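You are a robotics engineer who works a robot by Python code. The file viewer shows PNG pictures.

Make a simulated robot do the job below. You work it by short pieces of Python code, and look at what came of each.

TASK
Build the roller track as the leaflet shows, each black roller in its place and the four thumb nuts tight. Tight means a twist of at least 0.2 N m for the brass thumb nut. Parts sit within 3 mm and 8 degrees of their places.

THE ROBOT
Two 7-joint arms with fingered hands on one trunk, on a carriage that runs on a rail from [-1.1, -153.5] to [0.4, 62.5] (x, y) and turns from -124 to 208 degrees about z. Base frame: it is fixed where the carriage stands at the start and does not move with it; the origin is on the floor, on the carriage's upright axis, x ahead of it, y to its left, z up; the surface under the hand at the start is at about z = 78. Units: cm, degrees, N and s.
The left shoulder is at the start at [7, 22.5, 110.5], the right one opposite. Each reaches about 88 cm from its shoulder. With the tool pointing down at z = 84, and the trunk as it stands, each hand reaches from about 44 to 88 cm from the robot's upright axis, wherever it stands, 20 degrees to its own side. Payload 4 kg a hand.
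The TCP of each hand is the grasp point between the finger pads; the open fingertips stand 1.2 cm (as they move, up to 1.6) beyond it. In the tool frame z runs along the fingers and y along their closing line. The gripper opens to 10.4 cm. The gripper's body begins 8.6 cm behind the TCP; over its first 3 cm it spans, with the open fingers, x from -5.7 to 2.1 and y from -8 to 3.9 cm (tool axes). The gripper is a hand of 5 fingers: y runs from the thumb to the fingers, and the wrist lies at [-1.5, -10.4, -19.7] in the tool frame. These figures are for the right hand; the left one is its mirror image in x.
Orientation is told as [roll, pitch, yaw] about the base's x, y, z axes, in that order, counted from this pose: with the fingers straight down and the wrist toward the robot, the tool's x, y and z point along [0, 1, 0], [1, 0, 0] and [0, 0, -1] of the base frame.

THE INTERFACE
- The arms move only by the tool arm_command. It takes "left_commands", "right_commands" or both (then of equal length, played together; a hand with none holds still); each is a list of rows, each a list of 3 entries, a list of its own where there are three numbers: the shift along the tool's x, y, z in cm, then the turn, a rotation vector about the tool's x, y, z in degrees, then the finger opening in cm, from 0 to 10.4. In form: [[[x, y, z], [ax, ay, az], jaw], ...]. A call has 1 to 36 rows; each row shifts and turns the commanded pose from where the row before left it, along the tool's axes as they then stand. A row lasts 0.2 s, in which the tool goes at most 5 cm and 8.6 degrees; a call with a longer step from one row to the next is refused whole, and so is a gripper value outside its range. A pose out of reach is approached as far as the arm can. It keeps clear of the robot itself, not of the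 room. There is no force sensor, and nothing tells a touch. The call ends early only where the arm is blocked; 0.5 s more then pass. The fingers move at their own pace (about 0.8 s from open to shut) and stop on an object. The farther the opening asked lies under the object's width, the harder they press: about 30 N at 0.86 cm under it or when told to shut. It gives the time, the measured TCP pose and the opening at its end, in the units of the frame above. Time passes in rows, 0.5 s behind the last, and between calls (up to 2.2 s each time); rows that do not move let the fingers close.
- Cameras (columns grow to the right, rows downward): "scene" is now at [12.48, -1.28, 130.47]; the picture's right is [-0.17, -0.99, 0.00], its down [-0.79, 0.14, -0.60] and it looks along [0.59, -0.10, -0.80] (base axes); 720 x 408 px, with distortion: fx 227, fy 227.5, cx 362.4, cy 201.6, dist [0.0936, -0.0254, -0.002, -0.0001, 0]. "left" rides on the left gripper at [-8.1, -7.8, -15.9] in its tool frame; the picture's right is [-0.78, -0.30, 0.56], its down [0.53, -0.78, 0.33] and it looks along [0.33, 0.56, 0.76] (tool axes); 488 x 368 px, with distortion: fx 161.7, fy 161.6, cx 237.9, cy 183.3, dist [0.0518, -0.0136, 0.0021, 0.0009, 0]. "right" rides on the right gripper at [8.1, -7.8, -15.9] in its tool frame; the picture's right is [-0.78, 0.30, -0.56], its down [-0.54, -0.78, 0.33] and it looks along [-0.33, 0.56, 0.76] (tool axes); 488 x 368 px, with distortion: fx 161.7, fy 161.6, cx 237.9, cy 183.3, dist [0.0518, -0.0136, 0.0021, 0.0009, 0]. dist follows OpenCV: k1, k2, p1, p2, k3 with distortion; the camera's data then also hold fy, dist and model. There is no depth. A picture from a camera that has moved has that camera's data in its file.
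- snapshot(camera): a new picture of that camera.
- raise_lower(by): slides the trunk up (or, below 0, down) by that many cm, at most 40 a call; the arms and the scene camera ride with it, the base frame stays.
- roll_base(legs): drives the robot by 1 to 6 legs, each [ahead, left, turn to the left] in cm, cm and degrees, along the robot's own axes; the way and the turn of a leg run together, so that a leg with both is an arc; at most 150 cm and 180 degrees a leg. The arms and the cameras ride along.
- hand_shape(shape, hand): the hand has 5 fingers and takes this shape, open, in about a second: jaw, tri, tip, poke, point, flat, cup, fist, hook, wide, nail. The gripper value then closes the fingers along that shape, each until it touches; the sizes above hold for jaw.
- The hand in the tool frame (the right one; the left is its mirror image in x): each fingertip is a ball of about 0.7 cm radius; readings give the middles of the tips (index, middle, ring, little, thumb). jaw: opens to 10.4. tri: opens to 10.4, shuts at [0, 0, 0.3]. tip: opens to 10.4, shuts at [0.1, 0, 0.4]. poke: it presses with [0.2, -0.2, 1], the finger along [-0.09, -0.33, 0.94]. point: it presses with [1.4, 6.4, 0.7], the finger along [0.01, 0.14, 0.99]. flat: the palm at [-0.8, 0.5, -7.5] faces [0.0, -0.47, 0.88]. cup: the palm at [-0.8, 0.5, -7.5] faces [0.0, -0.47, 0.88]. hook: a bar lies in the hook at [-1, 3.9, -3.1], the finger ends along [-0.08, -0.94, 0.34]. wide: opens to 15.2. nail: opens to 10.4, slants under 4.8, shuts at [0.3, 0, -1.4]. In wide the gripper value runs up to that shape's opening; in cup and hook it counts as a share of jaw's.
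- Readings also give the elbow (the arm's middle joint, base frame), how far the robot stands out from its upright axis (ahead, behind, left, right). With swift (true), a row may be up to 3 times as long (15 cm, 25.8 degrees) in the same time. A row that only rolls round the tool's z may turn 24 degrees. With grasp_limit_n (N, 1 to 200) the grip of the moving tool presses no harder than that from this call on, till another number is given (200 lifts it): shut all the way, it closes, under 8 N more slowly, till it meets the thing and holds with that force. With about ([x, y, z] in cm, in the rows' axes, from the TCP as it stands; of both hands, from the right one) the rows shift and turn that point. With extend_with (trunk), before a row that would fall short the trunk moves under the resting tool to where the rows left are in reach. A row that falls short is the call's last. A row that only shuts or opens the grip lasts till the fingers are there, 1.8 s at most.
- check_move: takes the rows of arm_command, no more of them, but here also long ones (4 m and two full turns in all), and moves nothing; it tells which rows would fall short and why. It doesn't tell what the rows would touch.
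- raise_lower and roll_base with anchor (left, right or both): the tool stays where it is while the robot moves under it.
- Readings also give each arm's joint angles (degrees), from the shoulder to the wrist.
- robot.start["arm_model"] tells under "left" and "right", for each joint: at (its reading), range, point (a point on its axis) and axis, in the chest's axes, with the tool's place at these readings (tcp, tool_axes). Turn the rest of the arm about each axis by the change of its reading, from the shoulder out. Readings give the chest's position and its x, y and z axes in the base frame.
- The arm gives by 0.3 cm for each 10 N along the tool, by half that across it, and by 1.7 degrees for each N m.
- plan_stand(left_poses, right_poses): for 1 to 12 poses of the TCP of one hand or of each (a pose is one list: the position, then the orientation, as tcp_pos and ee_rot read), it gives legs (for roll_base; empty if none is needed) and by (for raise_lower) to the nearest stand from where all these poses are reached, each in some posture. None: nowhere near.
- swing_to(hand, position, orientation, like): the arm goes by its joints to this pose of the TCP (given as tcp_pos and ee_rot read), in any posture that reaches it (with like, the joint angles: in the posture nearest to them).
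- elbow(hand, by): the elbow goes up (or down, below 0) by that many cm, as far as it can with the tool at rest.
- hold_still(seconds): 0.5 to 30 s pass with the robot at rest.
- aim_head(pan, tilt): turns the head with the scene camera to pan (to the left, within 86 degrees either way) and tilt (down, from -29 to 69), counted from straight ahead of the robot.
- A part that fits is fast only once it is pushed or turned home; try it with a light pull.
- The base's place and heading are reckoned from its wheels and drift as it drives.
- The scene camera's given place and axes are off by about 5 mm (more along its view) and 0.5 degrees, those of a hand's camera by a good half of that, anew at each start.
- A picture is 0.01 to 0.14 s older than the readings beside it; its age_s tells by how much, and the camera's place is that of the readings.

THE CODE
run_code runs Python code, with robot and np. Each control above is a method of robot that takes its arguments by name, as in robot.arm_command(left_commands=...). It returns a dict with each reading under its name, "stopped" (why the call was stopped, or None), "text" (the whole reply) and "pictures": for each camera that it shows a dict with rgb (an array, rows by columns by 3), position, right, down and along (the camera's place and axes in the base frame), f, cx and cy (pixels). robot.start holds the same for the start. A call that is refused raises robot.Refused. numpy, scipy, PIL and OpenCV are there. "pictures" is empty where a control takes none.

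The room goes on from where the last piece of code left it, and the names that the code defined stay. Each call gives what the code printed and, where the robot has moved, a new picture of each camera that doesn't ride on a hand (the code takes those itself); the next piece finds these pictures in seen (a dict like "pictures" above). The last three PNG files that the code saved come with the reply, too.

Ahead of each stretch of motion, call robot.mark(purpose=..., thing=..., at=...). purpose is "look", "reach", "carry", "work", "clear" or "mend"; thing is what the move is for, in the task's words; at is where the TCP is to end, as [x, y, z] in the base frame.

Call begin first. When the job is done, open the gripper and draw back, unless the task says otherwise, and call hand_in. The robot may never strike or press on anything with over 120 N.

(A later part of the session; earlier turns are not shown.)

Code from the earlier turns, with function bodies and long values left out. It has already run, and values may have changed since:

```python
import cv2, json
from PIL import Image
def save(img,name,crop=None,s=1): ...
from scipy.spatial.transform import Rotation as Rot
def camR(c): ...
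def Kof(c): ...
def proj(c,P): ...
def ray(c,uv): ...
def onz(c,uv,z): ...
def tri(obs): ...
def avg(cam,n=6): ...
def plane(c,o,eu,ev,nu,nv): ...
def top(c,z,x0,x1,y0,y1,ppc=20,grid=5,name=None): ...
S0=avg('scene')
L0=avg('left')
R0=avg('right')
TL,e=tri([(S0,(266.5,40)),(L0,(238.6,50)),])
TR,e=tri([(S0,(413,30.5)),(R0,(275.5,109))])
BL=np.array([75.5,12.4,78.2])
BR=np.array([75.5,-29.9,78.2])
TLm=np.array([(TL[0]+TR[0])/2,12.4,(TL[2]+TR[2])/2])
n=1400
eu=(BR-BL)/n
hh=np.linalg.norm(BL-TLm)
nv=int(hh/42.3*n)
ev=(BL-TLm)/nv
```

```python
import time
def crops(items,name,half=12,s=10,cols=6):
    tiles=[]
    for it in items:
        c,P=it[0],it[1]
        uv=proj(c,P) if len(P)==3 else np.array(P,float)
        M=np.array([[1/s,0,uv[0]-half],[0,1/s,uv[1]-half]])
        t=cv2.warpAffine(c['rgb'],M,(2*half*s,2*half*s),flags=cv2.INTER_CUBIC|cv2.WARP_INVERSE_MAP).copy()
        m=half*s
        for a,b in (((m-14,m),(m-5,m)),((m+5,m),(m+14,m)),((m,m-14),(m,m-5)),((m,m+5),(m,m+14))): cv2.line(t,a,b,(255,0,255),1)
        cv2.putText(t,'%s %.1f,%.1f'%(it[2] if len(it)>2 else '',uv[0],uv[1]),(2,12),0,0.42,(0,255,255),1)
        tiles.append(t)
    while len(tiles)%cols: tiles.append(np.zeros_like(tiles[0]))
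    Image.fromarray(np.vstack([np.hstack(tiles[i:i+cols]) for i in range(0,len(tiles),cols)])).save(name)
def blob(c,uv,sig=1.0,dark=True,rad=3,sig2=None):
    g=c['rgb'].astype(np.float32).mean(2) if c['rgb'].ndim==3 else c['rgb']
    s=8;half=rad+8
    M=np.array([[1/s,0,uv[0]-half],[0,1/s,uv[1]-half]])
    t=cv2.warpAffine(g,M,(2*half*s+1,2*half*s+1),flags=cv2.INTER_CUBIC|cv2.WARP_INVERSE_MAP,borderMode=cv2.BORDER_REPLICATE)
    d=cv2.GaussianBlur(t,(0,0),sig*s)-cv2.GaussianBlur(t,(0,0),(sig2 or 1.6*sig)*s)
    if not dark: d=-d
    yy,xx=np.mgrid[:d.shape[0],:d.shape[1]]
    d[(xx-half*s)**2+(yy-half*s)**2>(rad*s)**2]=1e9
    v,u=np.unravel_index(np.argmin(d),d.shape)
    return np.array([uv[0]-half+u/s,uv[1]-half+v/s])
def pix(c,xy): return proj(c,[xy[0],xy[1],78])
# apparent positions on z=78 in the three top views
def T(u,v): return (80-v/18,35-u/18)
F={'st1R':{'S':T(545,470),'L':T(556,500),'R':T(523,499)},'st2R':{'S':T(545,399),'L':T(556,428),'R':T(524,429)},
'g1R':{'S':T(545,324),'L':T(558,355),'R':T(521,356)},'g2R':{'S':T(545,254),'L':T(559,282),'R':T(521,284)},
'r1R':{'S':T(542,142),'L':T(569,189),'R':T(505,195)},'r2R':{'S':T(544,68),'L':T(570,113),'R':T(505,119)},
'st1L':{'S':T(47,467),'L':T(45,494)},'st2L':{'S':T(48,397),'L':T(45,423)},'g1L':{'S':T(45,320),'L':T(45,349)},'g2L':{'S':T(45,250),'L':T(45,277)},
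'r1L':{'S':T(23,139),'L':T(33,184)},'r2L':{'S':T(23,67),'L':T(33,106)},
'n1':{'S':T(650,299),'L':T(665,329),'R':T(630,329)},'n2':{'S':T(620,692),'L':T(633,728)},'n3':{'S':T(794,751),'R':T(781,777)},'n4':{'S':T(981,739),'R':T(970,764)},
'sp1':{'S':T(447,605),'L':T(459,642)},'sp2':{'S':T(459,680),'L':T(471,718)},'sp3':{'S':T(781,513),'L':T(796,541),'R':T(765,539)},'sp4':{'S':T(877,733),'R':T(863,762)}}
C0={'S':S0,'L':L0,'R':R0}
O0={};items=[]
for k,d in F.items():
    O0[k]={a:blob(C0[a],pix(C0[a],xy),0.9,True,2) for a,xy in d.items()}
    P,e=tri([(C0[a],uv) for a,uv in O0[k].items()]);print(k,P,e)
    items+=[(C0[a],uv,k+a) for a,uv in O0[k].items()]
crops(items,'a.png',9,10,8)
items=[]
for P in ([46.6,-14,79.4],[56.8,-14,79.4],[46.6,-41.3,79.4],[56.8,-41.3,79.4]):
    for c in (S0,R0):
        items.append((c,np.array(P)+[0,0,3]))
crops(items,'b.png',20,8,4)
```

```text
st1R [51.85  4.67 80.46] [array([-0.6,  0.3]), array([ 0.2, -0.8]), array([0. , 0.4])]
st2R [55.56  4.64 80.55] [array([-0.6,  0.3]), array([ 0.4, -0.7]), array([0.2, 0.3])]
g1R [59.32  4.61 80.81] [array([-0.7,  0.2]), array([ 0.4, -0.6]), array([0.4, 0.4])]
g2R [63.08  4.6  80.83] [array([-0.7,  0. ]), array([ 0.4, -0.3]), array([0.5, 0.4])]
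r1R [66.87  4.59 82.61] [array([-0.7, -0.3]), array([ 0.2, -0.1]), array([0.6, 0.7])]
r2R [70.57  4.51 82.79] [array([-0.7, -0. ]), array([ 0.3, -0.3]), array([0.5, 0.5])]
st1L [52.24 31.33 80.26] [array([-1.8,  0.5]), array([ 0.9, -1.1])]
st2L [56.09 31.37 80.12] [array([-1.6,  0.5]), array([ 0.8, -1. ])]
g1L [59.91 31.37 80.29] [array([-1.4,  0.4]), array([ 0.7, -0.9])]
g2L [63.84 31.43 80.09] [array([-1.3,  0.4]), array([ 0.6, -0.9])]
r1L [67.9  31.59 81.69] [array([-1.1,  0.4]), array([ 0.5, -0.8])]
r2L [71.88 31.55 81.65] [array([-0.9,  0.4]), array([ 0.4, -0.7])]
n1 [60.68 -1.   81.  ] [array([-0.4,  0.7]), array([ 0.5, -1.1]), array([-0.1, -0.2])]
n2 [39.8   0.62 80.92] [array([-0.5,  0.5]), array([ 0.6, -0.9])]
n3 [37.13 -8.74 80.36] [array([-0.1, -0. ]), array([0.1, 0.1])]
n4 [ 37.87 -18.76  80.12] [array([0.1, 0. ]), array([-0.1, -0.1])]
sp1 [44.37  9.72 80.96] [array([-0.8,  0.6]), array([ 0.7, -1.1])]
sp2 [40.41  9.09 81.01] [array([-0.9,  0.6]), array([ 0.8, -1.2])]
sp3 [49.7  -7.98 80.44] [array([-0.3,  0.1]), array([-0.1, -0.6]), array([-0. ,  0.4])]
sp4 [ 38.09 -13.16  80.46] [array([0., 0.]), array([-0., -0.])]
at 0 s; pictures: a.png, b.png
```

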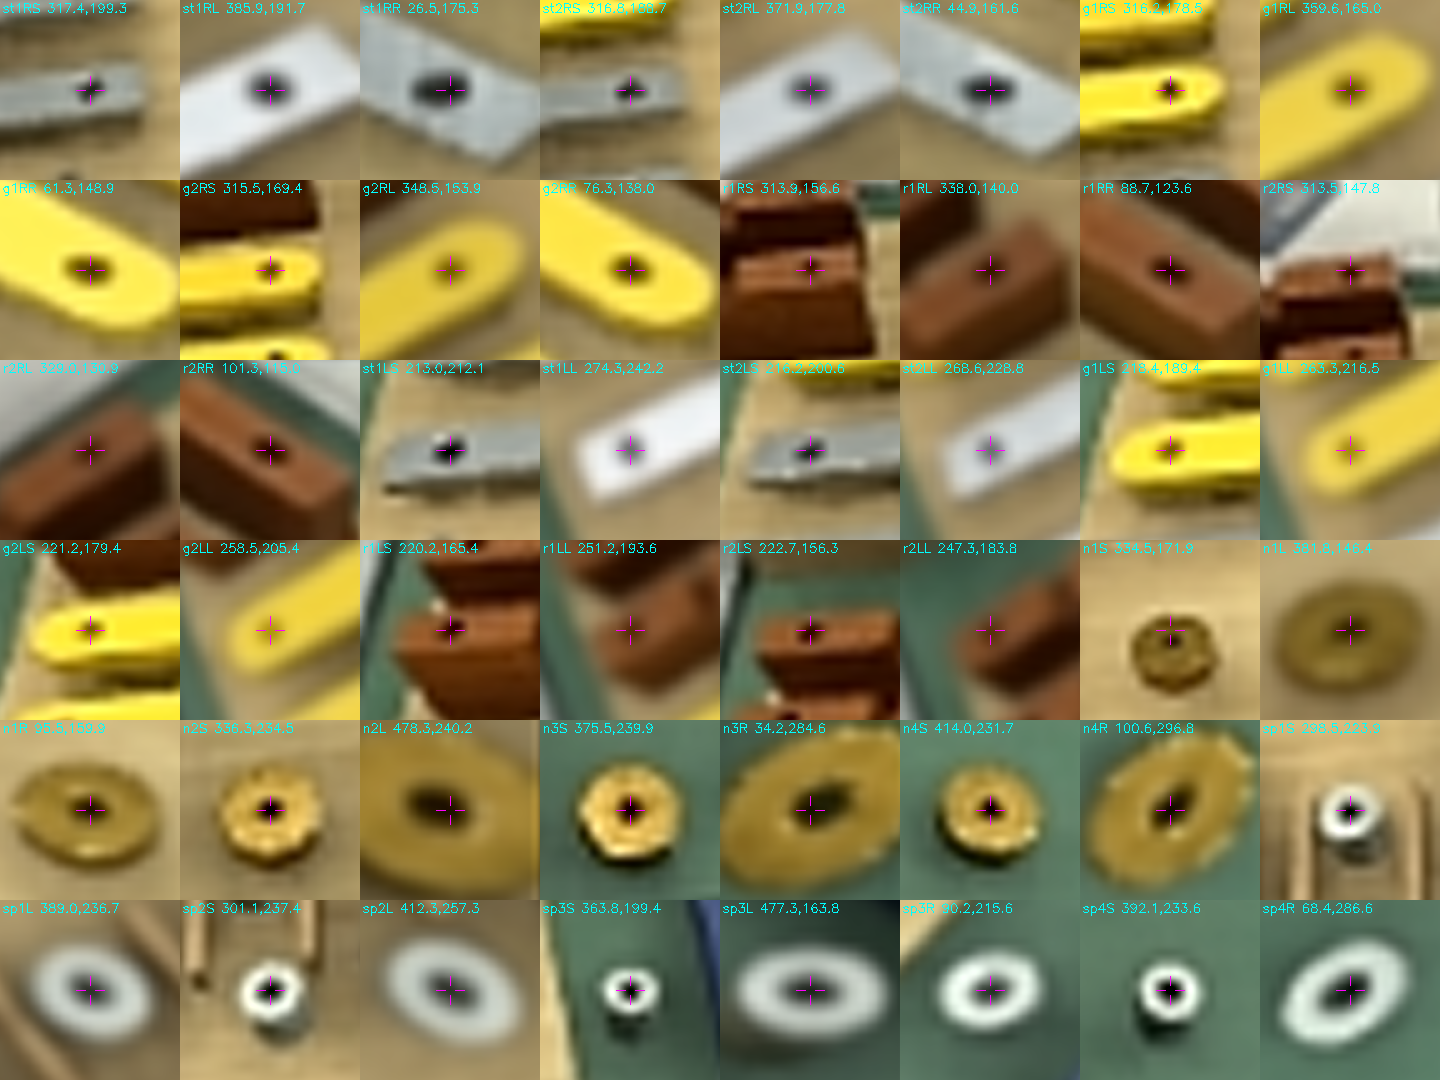

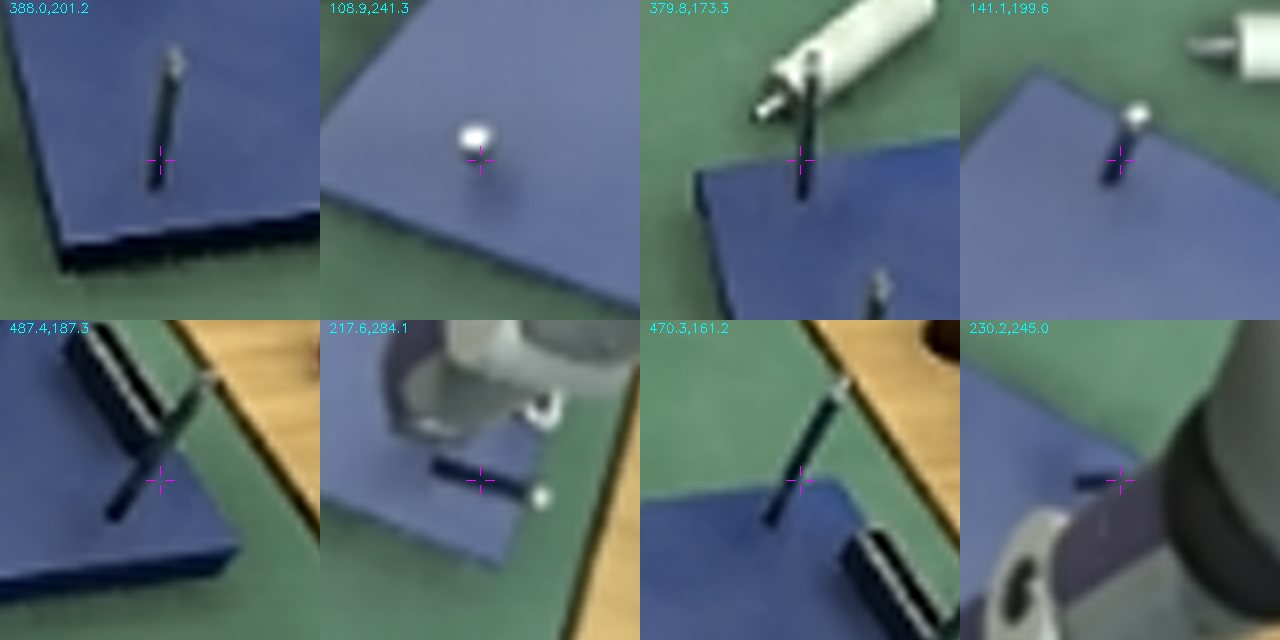

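```python
AM=robot.start['arm_model']
R00=np.array([[0,1,0],[1,0,0],[0,0,-1.]]).T
def Rof(rpy): return Rot.from_euler('xyz',rpy,degrees=True).as_matrix()@R00
def rpyof(R): return Rot.from_matrix(R@R00.T).as_euler('xyz',degrees=True)
def rodr(a,t):
    K=np.array([[0,-a[2],a[1]],[a[2],0,-a[0]],[-a[1],a[0],0]]); return np.eye(3)+np.sin(t)*K+(1-np.cos(t))*K@K
MD={h:dict(at=np.array(AM[h]['at']),pt=np.array(AM[h]['point']),ax=np.array(AM[h]['axis'])/np.linalg.norm(AM[h]['axis'],axis=1)[:,None],tcp=np.array(AM[h]['tcp']),R=np.array(AM[h]['tool_axes']).T,rng=np.array(AM[h]['range'])) for h in AM}
def fk(h,q,full=False):
    m=MD[h];R=np.eye(3);t=np.zeros(3);pts=[];axs=[]
    for i in range(7):
        pts.append(R@m['pt'][i]+t);axs.append(R@m['ax'][i])
        Ri=rodr(m['ax'][i],np.radians(q[i]-m['at'][i]));ti=m['pt'][i]-Ri@m['pt'][i]
        t=R@ti+t;R=R@Ri
    p=R@m['tcp']+t;Rt=R@m['R']
    return (p,Rt,np.array(pts),np.array(axs)) if full else (p,Rt)
def ik(h,p,R,q0,iters=150,cen=0.0):
    m=MD[h];q=np.array(q0,float);lo,hi=m['rng'].T
    for it in range(iters):
        pp,RR,pts,axs=fk(h,q,True)
        e=np.r_[p-pp,20*Rot.from_matrix(R@RR.T).as_rotvec()]
        J=np.vstack([np.cross(axs,pp-pts).T,20*axs.T])
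        W=np.ones(7)
        for k in range(3):
            Jw=J*W; dq=W*(Jw.T@np.linalg.solve(Jw@Jw.T+1.0*np.eye(6),e))
            bad=((q>=hi-1e-6)&(dq>0))|((q<=lo+1e-6)&(dq<0))
            if not bad.any(): break
            W[bad]=0
        if cen and it<iters-25:
            x=(q-(lo+hi)/2)/((hi-lo)/2); g=-x**7*cen
            N=np.eye(7)-np.linalg.pinv(J)@J; dq=dq+N@g
        dq=np.degrees(dq); mx=np.abs(dq).max()
        if mx>12: dq*=12/mx
        q=np.clip(q+dq,lo,hi)
        if not cen and np.linalg.norm(e)<0.01: break
    return q,np.linalg.norm(e),np.min(np.minimum(q-lo,hi-q))
def reach(h,P,rpy,cy=0,dz=0,q0=None):
    ch=np.array([0,cy,110.5+dz])
    return ik(h,np.array(P)-ch,Rof(rpy),MD[h]['at'] if q0 is None else q0,70,0.15)
t0=time.time()
for h in ('left','right'):
  for cy in ((0,-15,-25) if h=='left' else (0,10)):
    for dz in (0,10):
        s=[]
        for P,yaw in (([71,18,82],0),([52,18,80],0),([47,-27.5,90],0),([47,-27.5,82],0),([57,-27.5,90],0),([43,31,80],-90),([43,31,80],90),([43,5,80],-90),([43,5,80],90),([52,-16,86],-90),([52,-38,86],-90),([52,-16,86],90),([52,-38,86],90)):
            q,e,mg=reach(h,P,[0,0,yaw],cy,dz); s.append('%4.0f'%mg if e<0.1 else '   X')
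        print(h,cy,dz,' '.join(s))
print(time.time()-t0)
```

```text
left 0 0   43   24    X    X    X   36    8   31    X   25    X    X    X
left 0 10   48   32    X    X    X   43    6   39    X   25    X    X    X
left -15 0   49   27   23   20   23   27    8   31    X   38   15    9    X
left -15 10   59   36   20   22   22   32   14   39    2   45   13    7    X
left -25 0   53   37   23   19   25   17   20   36    8   36   30    9    X
left -25 10   51   45   19   22   27   23   27   43    6   42   29    6    X
right 0 0    X   12   11   14   32    X    X   10    X   17   13    X    X
right 0 10    X   10   15   10   29    X    X   10    1   18   17    X    X
right 10 0   19   29   19   21   28    X    X   19    X   15   13    X    X
right 10 10   14   23   22   19   33    X    X   18    X   17   21    X    X
6.301587820053101
at 0 s; pictures: none, as the robot has not moved
```

```python
def yawrange(h,P,cy,dz,q0,y0=0):
    ch=np.array([0,cy,110.5+dz]);out=[]
    qs,e,mg=ik(h,np.array(P)-ch,Rof([0,0,y0]),q0,80,0.15)
    for sg in (1,-1):
        q=qs;y=y0;ql=q
        while abs(y)<260:
            qn,e,mg=ik(h,np.array(P)-ch,Rof([0,0,y+sg*10]),q,35,0.1)
            if e>0.1 or mg<2: break
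            q=qn;y+=sg*10
        out.append((y,np.round(q).astype(int).tolist()))
    return out
for h,q0 in (('left',MD['left']['at']),('right',MD['right']['at']),('right',[86,50,-45,111,70,-108,47])):
    for P in ([46.5,-14,86],[56.5,-14,86],[46.5,-41,86],[56.5,-41,86]):
        print(h,P,yawrange(h,P,-25,0,q0))
```

```text
left [46.5, -14, 86] [(80, [106, 16, -116, 107, 91, -101, 167]), (-240, [101, 15, -113, 92, 109, -106, -167])]
left [56.5, -14, 86] [(110, [103, 6, -121, 70, 105, -104, 167]), (-190, [91, 10, -104, 50, 118, -113, -148])]
left [46.5, -41, 86] [(40, [95, -19, -103, 78, 72, -103, 135]), (-170, [83, -17, -86, 42, 116, -102, -108])]
left [56.5, -41, 86] [(40, [85, -20, -93, 56, 54, -102, 114]), (-130, [82, -19, -74, 21, 107, -90, -91])]
right [46.5, -14, 86] [(70, [100, 15, -110, 103, -99, 36, -155]), (-80, [102, -21, -113, 68, -79, 105, -17])]
right [56.5, -14, 86] [(60, [93, 12, -103, 84, -95, 42, -164]), (-60, [95, -19, -108, 56, -101, 102, -47])]
right [46.5, -41, 86] [(50, [87, 63, -96, 124, -105, 48, -164]), (-260, [94, 55, -103, 105, -58, 58, 118])]
right [56.5, -41, 86] [(40, [88, 53, -96, 106, -105, 48, -161]), (-260, [93, 42, -104, 80, -49, 65, 106])]
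right [46.5, -14, 86] [(210, [90, -19, -101, 45, 119, -113, -144]), (-80, [102, -21, -113, 68, 101, -105, 163])]
right [56.5, -14, 86] [(140, [82, -12, -77, 28, 110, -96, -98]), (-60, [91, -18, -101, 56, 70, -106, 131])]
right [46.5, -41, 86] [(240, [102, 23, -114, 97, 106, -106, -170]), (-80, [104, 25, -115, 112, 85, -104, 164])]
right [56.5, -41, 86] [(210, [95, 14, -111, 59, 113, -112, -167]), (-110, [103, 14, -120, 76, 100, -104, 165])]
at 0 s; pictures: none, as the robot has not moved
```

```python
robot.mark(purpose='reach',thing='stand between the parts tray and the base',at=[50.5,0,108.8])
r=robot.roll_base(legs=[[-0.15,-24,0]]);print(r['text'])
r=robot.aim_head(pan=12,tilt=50);print(r['text'])
S1=avg('scene');L1=avg('left');R1=avg('right')
save(L1['rgb'],'b.png',None,2.5);save(R1['rgb'],'c.png',None,2.5);save(S1['rgb'],'a.png',None,2)
```

```text
clock: 2.2
left_tcp_pos: [50.43, 0.01, 108.74]
left_ee_rot: [0.2, 0.0, 0.3]
left_grip_width: 10.35
left_shape: jaw
left_fingertips: [[-0.63, 5.77, 0.23], [1.08, 5.86, 0.39], [2.85, 6.01, -0.02], [4.39, 5.69, -1.88], [0.07, -5.85, 0.16]]
left_joint angles: [74.2, 45.8, -33.3, 117.2, 63.4, -115.2, 47.6]
left_elbow: [30.82, 21.99, 105.44]
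right_tcp_pos: [52.47, -49.13, 111.27]
right_ee_rot: [0.1, 0.1, 0.3]
right_grip_width: 10.37
right_shape: jaw
right_fingertips: [[0.58, 5.9, 0.24], [-1.1, 5.9, 0.31], [-2.83, 5.89, 0.05], [-4.32, 5.65, -1.89], [-0.07, -5.89, 0.18]]
right_joint angles: [86.1, 50.2, -45.4, 110.7, -110.4, 108.0, -132.8]
right_elbow: [29.92, -72.06, 110.52]
trunk travel left (down, up): [-60.0, 34.0]
robot x, y, heading: [-0.32, -24.33, 0.1]
stands out: [60.1, 22.8, 108.8, 151.4]
chest position: [0.01, -24.34, 110.44]
chest axes: [[1.0, 0.0028, 0.0], [-0.0028, 1.0, 0.0011], [0.0, -0.0011, 1.0]]
head pan, tilt: [-9.8, 53.4]
clock: 3.4
left_tcp_pos: [50.35, 0.18, 108.68]
left_ee_rot: [0.1, 0.0, 0.3]
left_grip_width: 10.35
left_shape: jaw
left_fingertips: [[-0.63, 5.77, 0.23], [1.08, 5.86, 0.39], [2.85, 6.01, -0.02], [4.39, 5.69, -1.88], [0.07, -5.85, 0.16]]
left_joint angles: [74.2, 45.8, -33.3, 117.2, 63.4, -115.2, 47.6]
left_elbow: [30.73, 21.82, 105.65]
right_tcp_pos: [52.41, -49.1, 111.27]
right_ee_rot: [0.0, 0.1, 0.3]
right_grip_width: 10.37
right_shape: jaw
right_fingertips: [[0.58, 5.9, 0.24], [-1.1, 5.9, 0.31], [-2.83, 5.89, 0.05], [-4.32, 5.65, -1.89], [-0.07, -5.89, 0.18]]
right_joint angles: [86.1, 50.2, -45.4, 110.7, -110.4, 108.0, -132.8]
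right_elbow: [29.92, -72.06, 110.52]
trunk travel left (down, up): [-60.0, 34.0]
robot x, y, heading: [-0.32, -24.36, 0.1]
stands out: [60.1, 22.8, 108.9, 151.4]
chest position: [-0.15, -24.27, 110.45]
chest axes: [[1.0, 0.003, 0.0], [-0.003, 1.0, -0.0001], [0.0, 0.0001, 1.0]]
head pan, tilt: [11.9, 50.1]
at 3 s; pictures: scene, b.png, c.png, a.png
```

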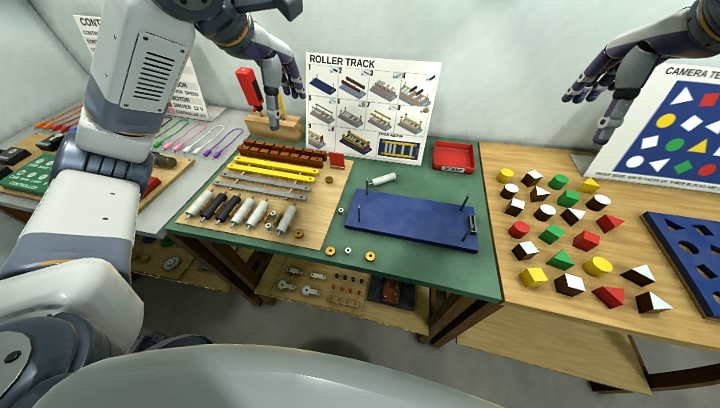

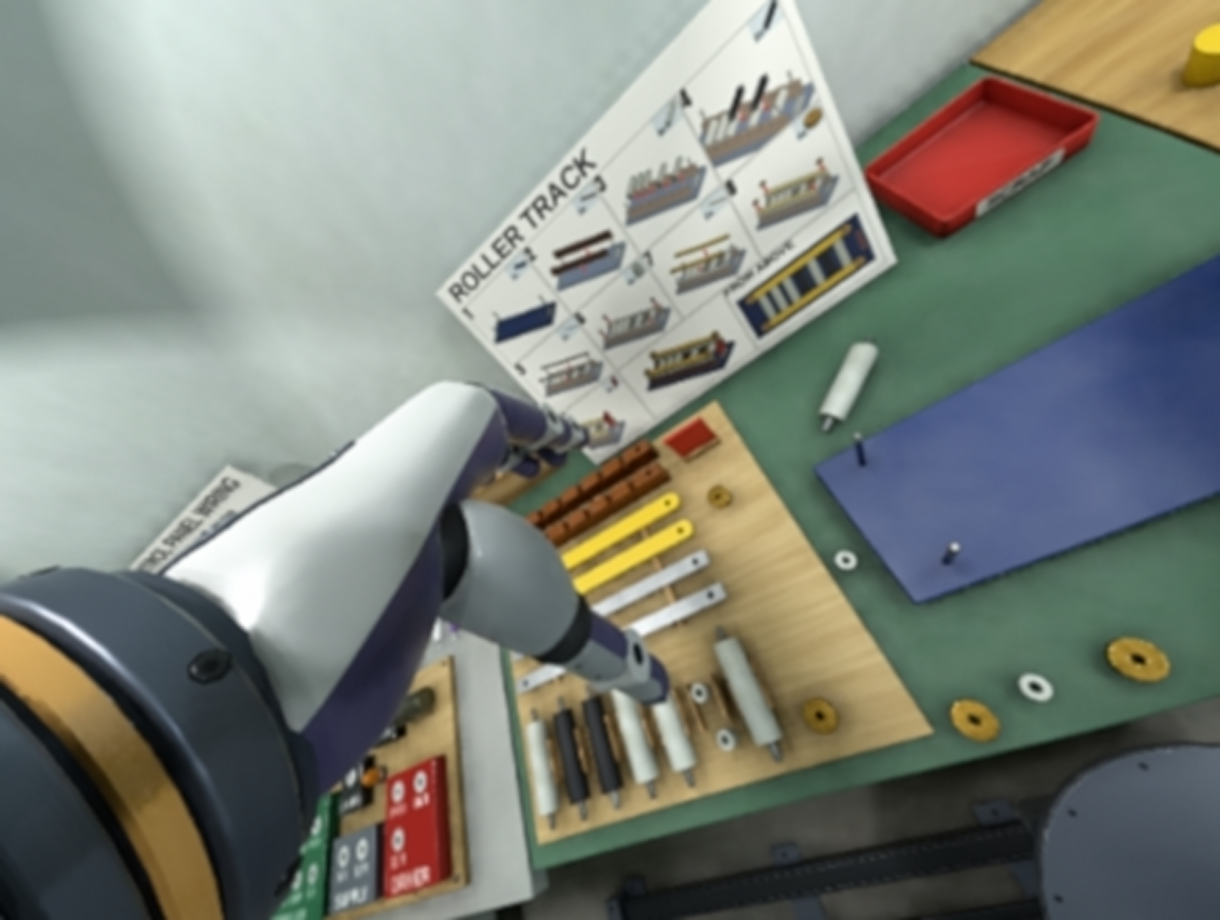

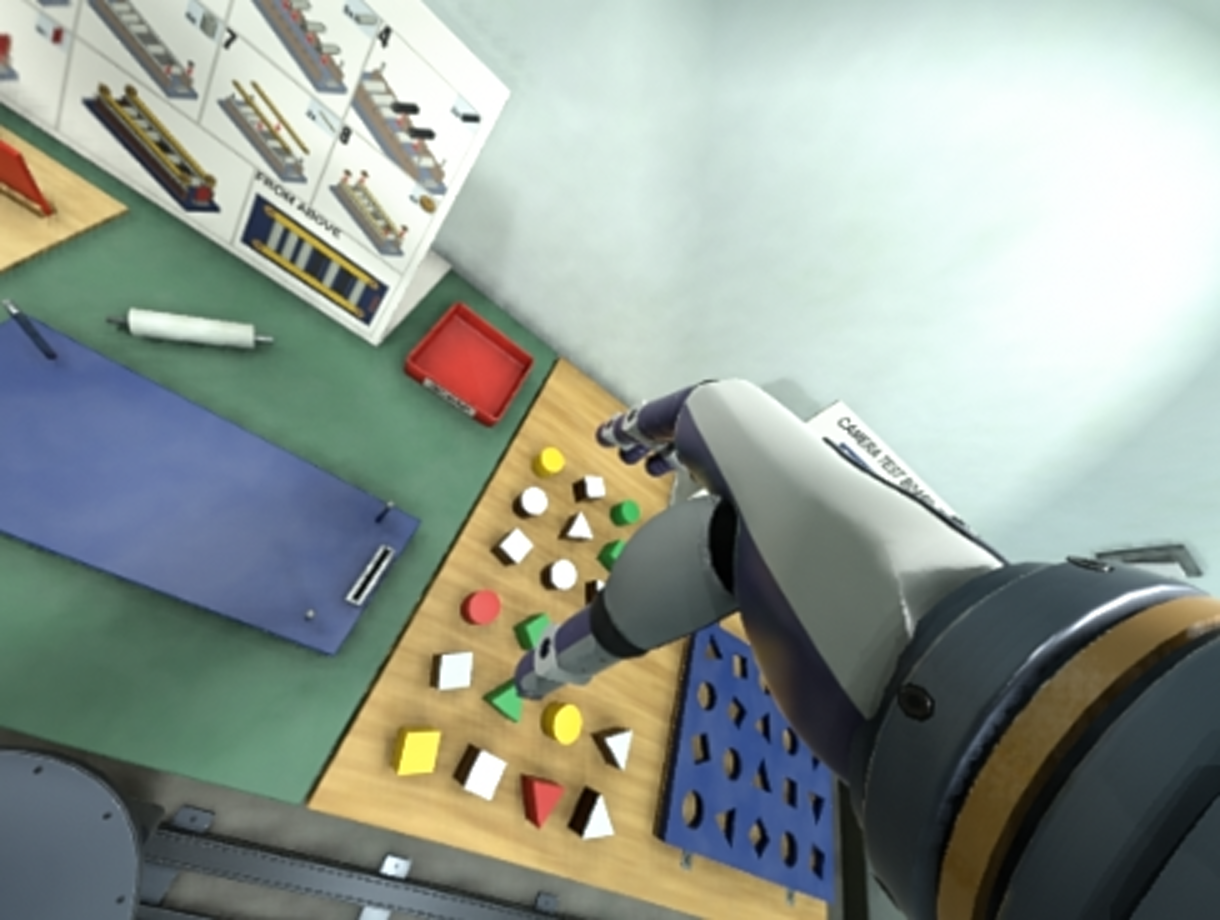

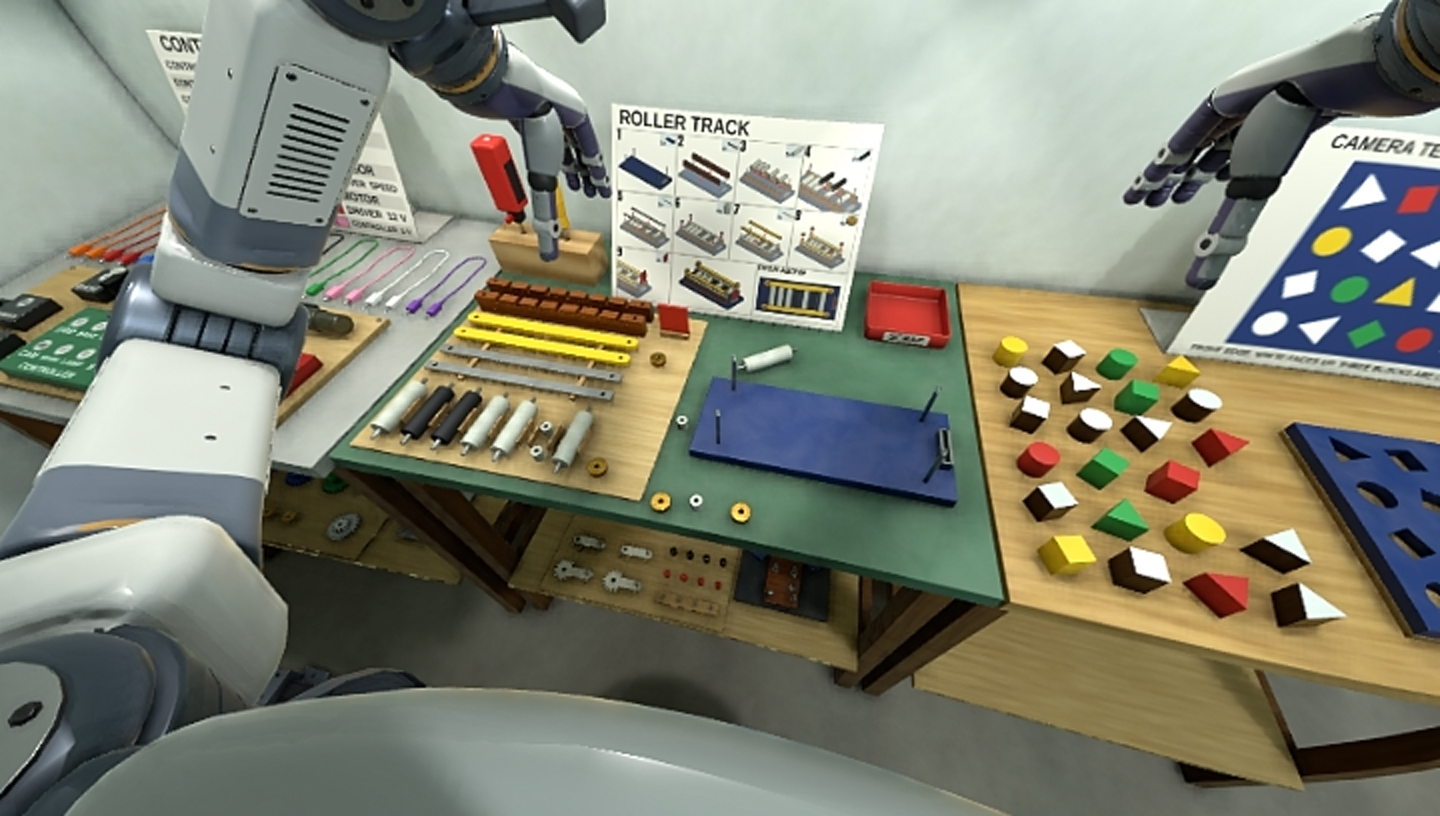

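```python
import copy
from scipy.ndimage import map_coordinates
V={}  # views
def addview(n,c,cam,stand=1): V[n]=dict(c=c,cam=cam,stand=stand); PR['v_'+n]=(np.zeros(6),np.array([.06,.06,.06,.08,.08,.08])); X['v_'+n]=np.zeros(6)
X={};PR={}
def par(n,val,sig):
    val=np.atleast_1d(np.array(val,float));X[n]=val.copy();PR[n]=(val.copy(),np.broadcast_to(np.array(sig,float),val.shape).copy())
par('m_scene',np.zeros(6),[.4,.4,.6,.5,.5,.5]);par('m_left',np.zeros(6),[.25,.25,.3,.3,.3,.3]);par('m_right',np.zeros(6),[.25,.25,.3,.3,.3,.3]);par('stand0',np.zeros(3),[.3,.5,.3])
for n,c,cam,st in (('S0',S0,'scene',0),('L0',L0,'left',0),('R0',R0,'right',0),('S1',S1,'scene',1),('L1',L1,'left',1),('R1',R1,'right',1)): addview(n,c,cam,st)
def rv(v): 
    a=np.linalg.norm(v)
    return np.eye(3) if a<1e-12 else rodr(np.asarray(v)/a,np.radians(a))
def Rz(a): 
    a=np.radians(a);return np.array([[np.cos(a),-np.sin(a),0],[np.sin(a),np.cos(a),0],[0,0,1]])
def corr(c,cam,x=None,stand=1,dv=None):
    x=X if x is None else x
    m=x['m_'+cam];R=camR(c).T;p=np.array(c['position'])+R@m[:3];R=R@rv(m[3:])
    if stand==0:
        s=x['stand0'];Q=Rz(s[2]);p=Q@p+[s[0],s[1],0];R=Q@R
    if dv is not None: p=p+dv[:3];R=rv(dv[3:])@R
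    d=dict(c);d['position']=p;d['right'],d['down'],d['along']=R.T;return d
def cam(n,x=None):
    x=X if x is None else x
    v=V[n];return corr(v['c'],v['cam'],x,v['stand'],x['v_'+n])
def gray(c,w=None): 
    a=c['rgb'].astype(np.float32); return a.mean(2) if w is None else a@np.array(w,np.float32)
def hole(c,P,r=0.33,dark=True,search=0.5,w=None):
    n=121;s=1/40
    pt=plane(c,np.array(P)+[60*s,60*s,0],[0,-s,0],[-s,0,0],n,n).astype(np.float32)
    g=pt.mean(2) if w is None else pt@np.array(w,np.float32)
    d=cv2.GaussianBlur(g,(0,0),r*0.6/s)-cv2.GaussianBlur(g,(0,0),r*1.0/s)
    if not dark:d=-d
    yy,xx=np.mgrid[:n,:n];d[(xx-60)**2+(yy-60)**2>(search/s)**2]=1e9
    v,u=np.unravel_index(np.argmin(d),d.shape)
    return proj(c,np.array(P)+[(60-v)*s,(60-u)*s,0])
def edgepts(c,A,B,n=14,half=2.5,sign=0,w=None,t0=0.05,t1=0.95,minc=3):
    A=np.array(A,float);B=np.array(B,float);out=[];H,W=c['rgb'].shape[:2]
    img=c['rgb'].astype(np.float32)
    ss=np.arange(-half-1,half+1.001,0.1);dt=(t1-t0)/n
    for t in t0+dt*(np.arange(n)+.5):
        tt=t+dt*np.linspace(-.5,.5,7)
        uv=proj(c,A+(B-A)*tt[:,None]);d=uv[-1]-uv[0];d/=np.linalg.norm(d)+1e-9;nn=np.array([-d[1],d[0]])
        if uv.min()<half+2 or uv[:,0].max()>W-half-3 or uv[:,1].max()>H-half-3: continue
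        G=uv[:,None,:]+ss[None,:,None]*nn
        pr=np.stack([cv2.remap(img[...,k],G[...,0].astype(np.float32),G[...,1].astype(np.float32),cv2.INTER_CUBIC).mean(0) for k in range(3)],-1)
        gr=(pr[10:]-pr[:-10]);sm=ss[5:-5]
        g=np.linalg.norm(gr,axis=1)/1.73 if w is None else (gr@np.array(w,float))
        if w is not None: g=np.abs(g) if sign==0 else g*sign
        g=cv2.GaussianBlur(g.reshape(1,-1).astype(np.float64),(0,0),3).ravel()
        ok=np.abs(sm)<=half;i=np.argmax(np.where(ok,g,-1e9))
        if g[i]<minc or abs(sm[i])>half-0.15: continue
        o=0.5*(g[i-1]-g[i+1])/(g[i-1]-2*g[i]+g[i+1]-1e-12)
        out.append(uv[3]+(sm[i]+0.1*o)*nn)
    return np.array(out).reshape(-1,2)
def camrays(c,uvs):
    I=dict(c);I['right'],I['down'],I['along']=np.eye(3)
    return np.array([ray(I,uv) for uv in uvs]).reshape(-1,3)
OBS=[]  # (view,kind,fn,data,sigma,tag)
def addpt(v,fn,uv,sig=0.3,tag=''): OBS.append((v,'p',fn,np.array(uv,float),sig,tag))
def addedge(v,fn,uvs,sig=0.35,tag=''):
    if len(uvs): OBS.append((v,'e',fn,(np.array(uvs),camrays(V[v]['c'],uvs)),sig,tag))
def resid(o,c,x):
    v,k,fn,d,sig,tag=o
    if k=='p': return proj(c,fn(x))-d
    A,B=fn(x);n=np.cross(A-c['position'],B-c['position']);n=np.array([c['right'],c['down'],c['along']])@n
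    r=d[1];return (r@n)/r[:,2]/np.hypot(n[0],n[1])*c['f']
class Track(dict):
    def __init__(s,d): dict.__init__(s,d);s.used=set()
    def __getitem__(s,k): s.used.add(k);return dict.__getitem__(s,k)
def solve(free=None,obs=None,iters=8,show=False):
    obs=OBS if obs is None else obs
    deps=[];vd={}
    for o in obs:
        t=Track(X)
        if o[0] not in vd: tt=Track(X);cam(o[0],tt);vd[o[0]]=tt.used
        o[2](t);deps.append(t.used|vd[o[0]])
    names=[k for k in X if any(k in d for d in deps) and (free is None or k in free)]
    off={};n=0
    for k in names: off[k]=n;n+=len(X[k])
    for it in range(iters):
        cams={v:cam(v) for v in vd}
        rs=[resid(o,cams[o[0]],X)/o[4] for o in obs];idx=np.r_[0,np.cumsum([len(r) for r in rs])]
        r=np.concatenate(rs);J=np.zeros((len(r),n))
        for k in names:
            ii=[i for i,d in enumerate(deps) if k in d]
            for j in range(len(X[k])):
                x=dict(X);x[k]=X[k].copy();x[k][j]+=1e-4
                cc={v:(cam(v,x) if k in vd[v] else cams[v]) for v in set(obs[i][0] for i in ii)}
                for i in ii: J[idx[i]:idx[i+1],off[k]+j]=(resid(obs[i],cc[obs[i][0]],x)/obs[i][4]-rs[i])/1e-4
        w=1/(1+(r/2)**2) if it>0 else 1/np.sqrt(1+(r/2)**2)
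        pw=np.concatenate([1/PR[k][1]**2 for k in names]);pr=np.concatenate([X[k]-PR[k][0] for k in names])
        H=J.T@(J*w[:,None])+np.diag(pw);dx=-np.linalg.solve(H,J.T@(w*r)+pw*pr)
        for k in names: X[k]=X[k]+dx[off[k]:off[k]+len(X[k])]
        if np.abs(dx).max()<2e-3: break
    sd=np.sqrt(np.diag(np.linalg.inv(H)));SD.update({k:sd[off[k]:off[k]+len(X[k])] for k in names})
    print('rms',round(float(np.sqrt(np.mean(r**2))),2),'n',len(r))
    if show:
        for k in names:
            if not k.startswith('v_'): print(k,X[k],SD[k])
SD={}
def bad(th=2.0,obs=None):
    for o in (OBS if obs is None else obs):
        r=resid(o,cam(o[0]),X)
        if np.sqrt(np.mean(r**2))>th*o[4]: print(o[0],o[5],np.round(r,1))
# long parts: pose (x,y,yaw), holes at +-L/2
par('L',27,1)
for k,xx in (('st1',52),('st2',55.8),('g1',59.6),('g2',63.4),('r1',67.3),('r2',71.2)): par(k,[xx,18,-0.4],[2,2,2])
par('z_st',80.3,1);par('z_g',80.5,1);par('z_r',82.3,1)
def holefn(k,s): return lambda x: np.array([x[k][0],x[k][1],x['z_'+k[:-1]][0]])+Rz(x[k][2])@[0,s*x['L'][0]/2,0]
FN={}
for k in ('st1','st2','g1','g2','r1','r2'): FN[k+'L']=holefn(k,1);FN[k+'R']=holefn(k,-1)
for k in ('n1','n2','n3','n4','sp1','sp2','sp3','sp4'):
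    P,e=tri([(C0[a],uv) for a,uv in O0[k].items()]);par(k,P,2);FN[k]=(lambda k:lambda x:x[k])(k)
for k,d in O0.items():
    for a,uv in d.items():
        c=C0[a];P=onz(c,uv,FN[k](X)[2]);addpt(a+'0',FN[k],hole(c,P),0.35,k)
solve(show=True)
items=[(cam(v),FN[k](X),v+k) for v in ('S1','L1') for k in FN]
crops(items,'a.png',9,10,8)
```

```text
rms 0.58 n 96
m_scene [ 0.13 -0.02 -0.66 -0.11 -0.3   0.1 ] [0.27 0.3  0.3  0.28 0.24 0.21]
m_left [ 0.07 -0.01  0.21  0.04 -0.02 -0.07] [0.22 0.21 0.21 0.24 0.25 0.22]
m_right [-0.01 -0.03 -0.03 -0.05 -0.02  0.06] [0.22 0.21 0.22 0.24 0.25 0.22]
stand0 [ 0.01 -0.06  0.  ] [0.27 0.39 0.27]
L [26.64] [0.21]
st1 [52.02 18.12 -0.59] [0.33 0.42 0.36]
st2 [55.76 18.09 -0.57] [0.34 0.43 0.38]
g1 [59.5  18.05 -0.59] [0.35 0.43 0.39]
g2 [63.28 18.03 -0.59] [0.37 0.44 0.41]
r1 [67.02 17.99 -0.63] [0.38 0.45 0.42]
r2 [70.79 17.95 -0.6 ] [0.4  0.46 0.44]
z_st [80.52] [0.35]
z_g [80.84] [0.36]
z_r [82.76] [0.36]
n1 [60.79 -0.88 80.75] [0.35 0.42 0.38]
n2 [39.99  0.71 80.53] [0.32 0.39 0.37]
n3 [37.15 -8.69 79.9 ] [0.32 0.4  0.38]
n4 [ 37.85 -18.8   79.81] [0.34 0.42 0.4 ]
sp1 [44.43  9.88 80.91] [0.32 0.4  0.37]
sp2 [40.46  9.24 80.93] [0.32 0.39 0.36]
sp3 [49.78 -7.92 80.33] [0.32 0.41 0.37]
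sp4 [ 38.   -13.1   80.28] [0.33 0.41 0.38]
at 3 s; pictures: a.png
```

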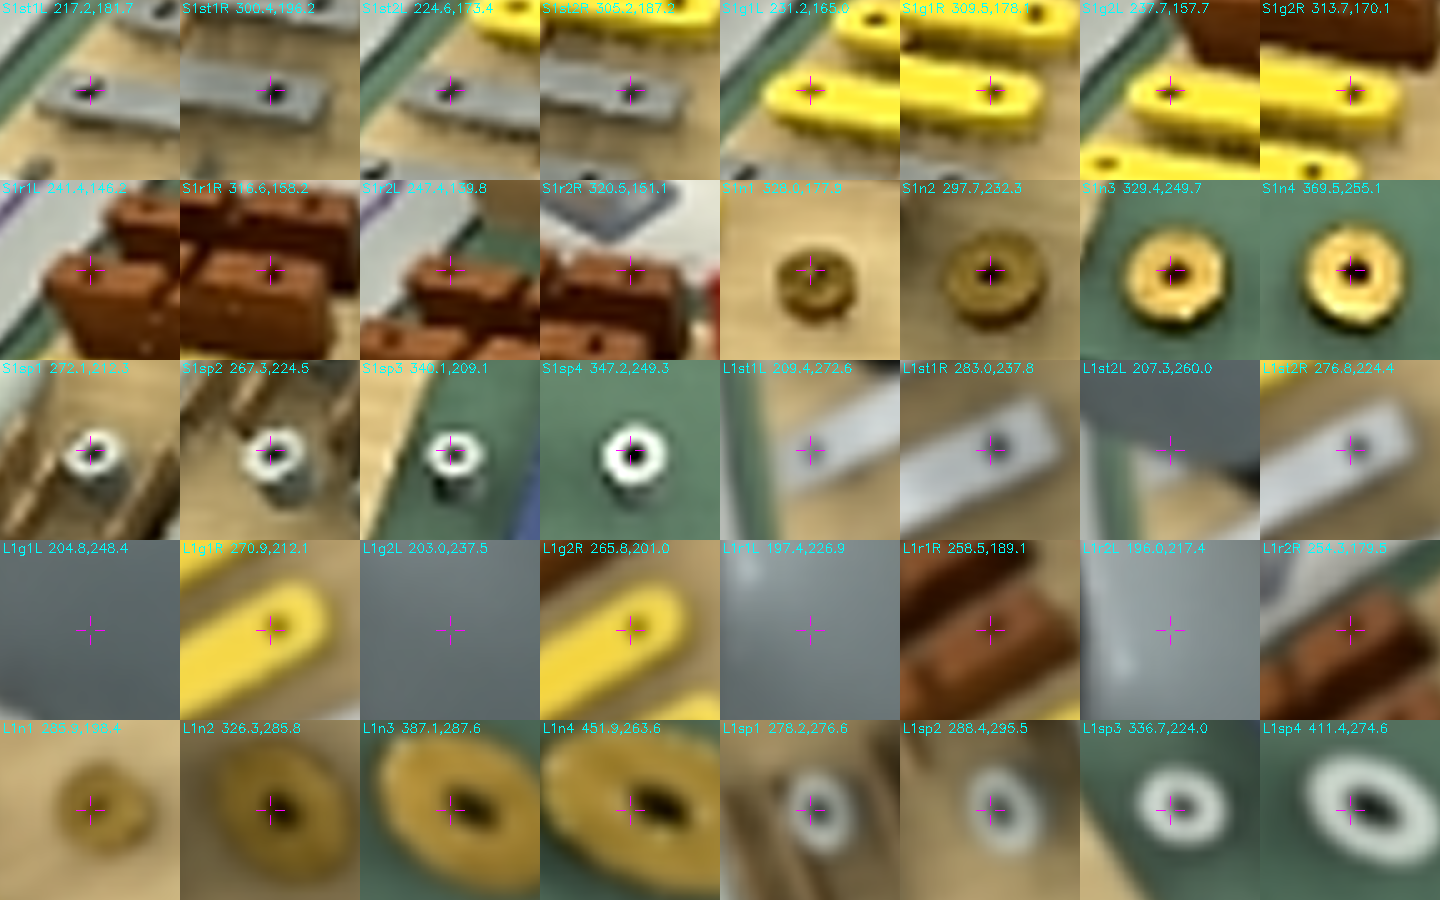

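```python
for k in FN:
    addpt('S1',FN[k],hole(cam('S1'),FN[k](X)),0.35,k)
    if not(k.endswith('L') and k!='st1L'): addpt('L1',FN[k],hole(cam('L1'),FN[k](X)),0.35,k)
solve()
# base plate: pose of the stud rectangle's middle
par('base',[51.6,-27.4,-0.3],[2,2,2]);par('bdim',[7,17.2,17.2],[1,2,2]);par('z_b',79.6,1);par('W',10,1);par('z_tip',86.5,2);par('z_tab',78.2,1)
def Bp(x,u,v,z): return np.array([x['base'][0],x['base'][1],z])+Rz(x['base'][2])@[u,v,0]
def bcorner(x,su,sv,z=None): return Bp(x,su*x['bdim'][0],x['bdim'][1] if sv>0 else -x['bdim'][2],x['z_b'][0] if z is None else z)
STUD={'FL':(-1,1),'BL':(1,1),'FR':(-1,-1),'BR':(1,-1)}
def stud(x,k,z=None): su,sv=STUD[k];return Bp(x,su*x['W'][0]/2,sv*x['L'][0]/2,x['z_tip'][0] if z is None else z)
BE={'front':lambda x:(bcorner(x,-1,1),bcorner(x,-1,-1)),'back':lambda x:(bcorner(x,1,1),bcorner(x,1,-1)),'left':lambda x:(bcorner(x,-1,1),bcorner(x,1,1)),'right':lambda x:(bcorner(x,-1,-1),bcorner(x,1,-1))}
def overlay(c,segs,name,pts=(),s=4,box=None,marg=15,dots=()):
    allp=np.vstack([proj(c,np.linspace(a,b,20)) for a,b in segs]+[proj(c,np.array(p)).reshape(-1,2) for p in pts])
    H,W=c['rgb'].shape[:2]
    if box is None:
        ok=(allp[:,0]>0)&(allp[:,0]<W)&(allp[:,1]>0)&(allp[:,1]<H)
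        box=[max(0,int(allp[ok,0].min()-marg)),max(0,int(allp[ok,1].min()-marg)),min(W,int(allp[ok,0].max()+marg)),min(H,int(allp[ok,1].max()+marg))]
    if s is None: s=max(1,int(min(1400/(box[2]-box[0]),1000/(box[3]-box[1]))))
    im=cv2.resize(c['rgb'][box[1]:box[3],box[0]:box[2]],None,fx=s,fy=s,interpolation=cv2.INTER_CUBIC).copy()
    f=lambda uv:((np.asarray(uv)-box[:2]+0.5)*s-0.5)
    for a,b in segs:
        uv=f(proj(c,np.linspace(a,b,20)))
        if np.abs(uv).max()<2e4: cv2.polylines(im,[(uv*16).astype(np.int32)],False,(255,0,255),1,cv2.LINE_AA,4)
    for p in pts:
        uv=f(proj(c,np.array(p)))
        if np.abs(uv).max()<2e4: cv2.drawMarker(im,tuple(int(round(a)) for a in uv),(0,255,255),cv2.MARKER_CROSS,9,1)
    for d in dots: cv2.circle(im,tuple(int(round(a)) for a in f(d)),2,(255,0,0),-1)
    if name: Image.fromarray(im).save(name)
    return im
def basesegs(): return [f(X) for f in BE.values()]
def studpts(): return [stud(X,k) for k in STUD]+[stud(X,k,X['z_b'][0]) for k in STUD]
for v,nm in (('S1','a'),('L1','b'),('R1','c')): overlay(cam(v),basesegs(),nm+'.png',studpts(),None)
```

```text
rms 0.59 n 166
at 3 s; pictures: a.png, b.png, c.png
```

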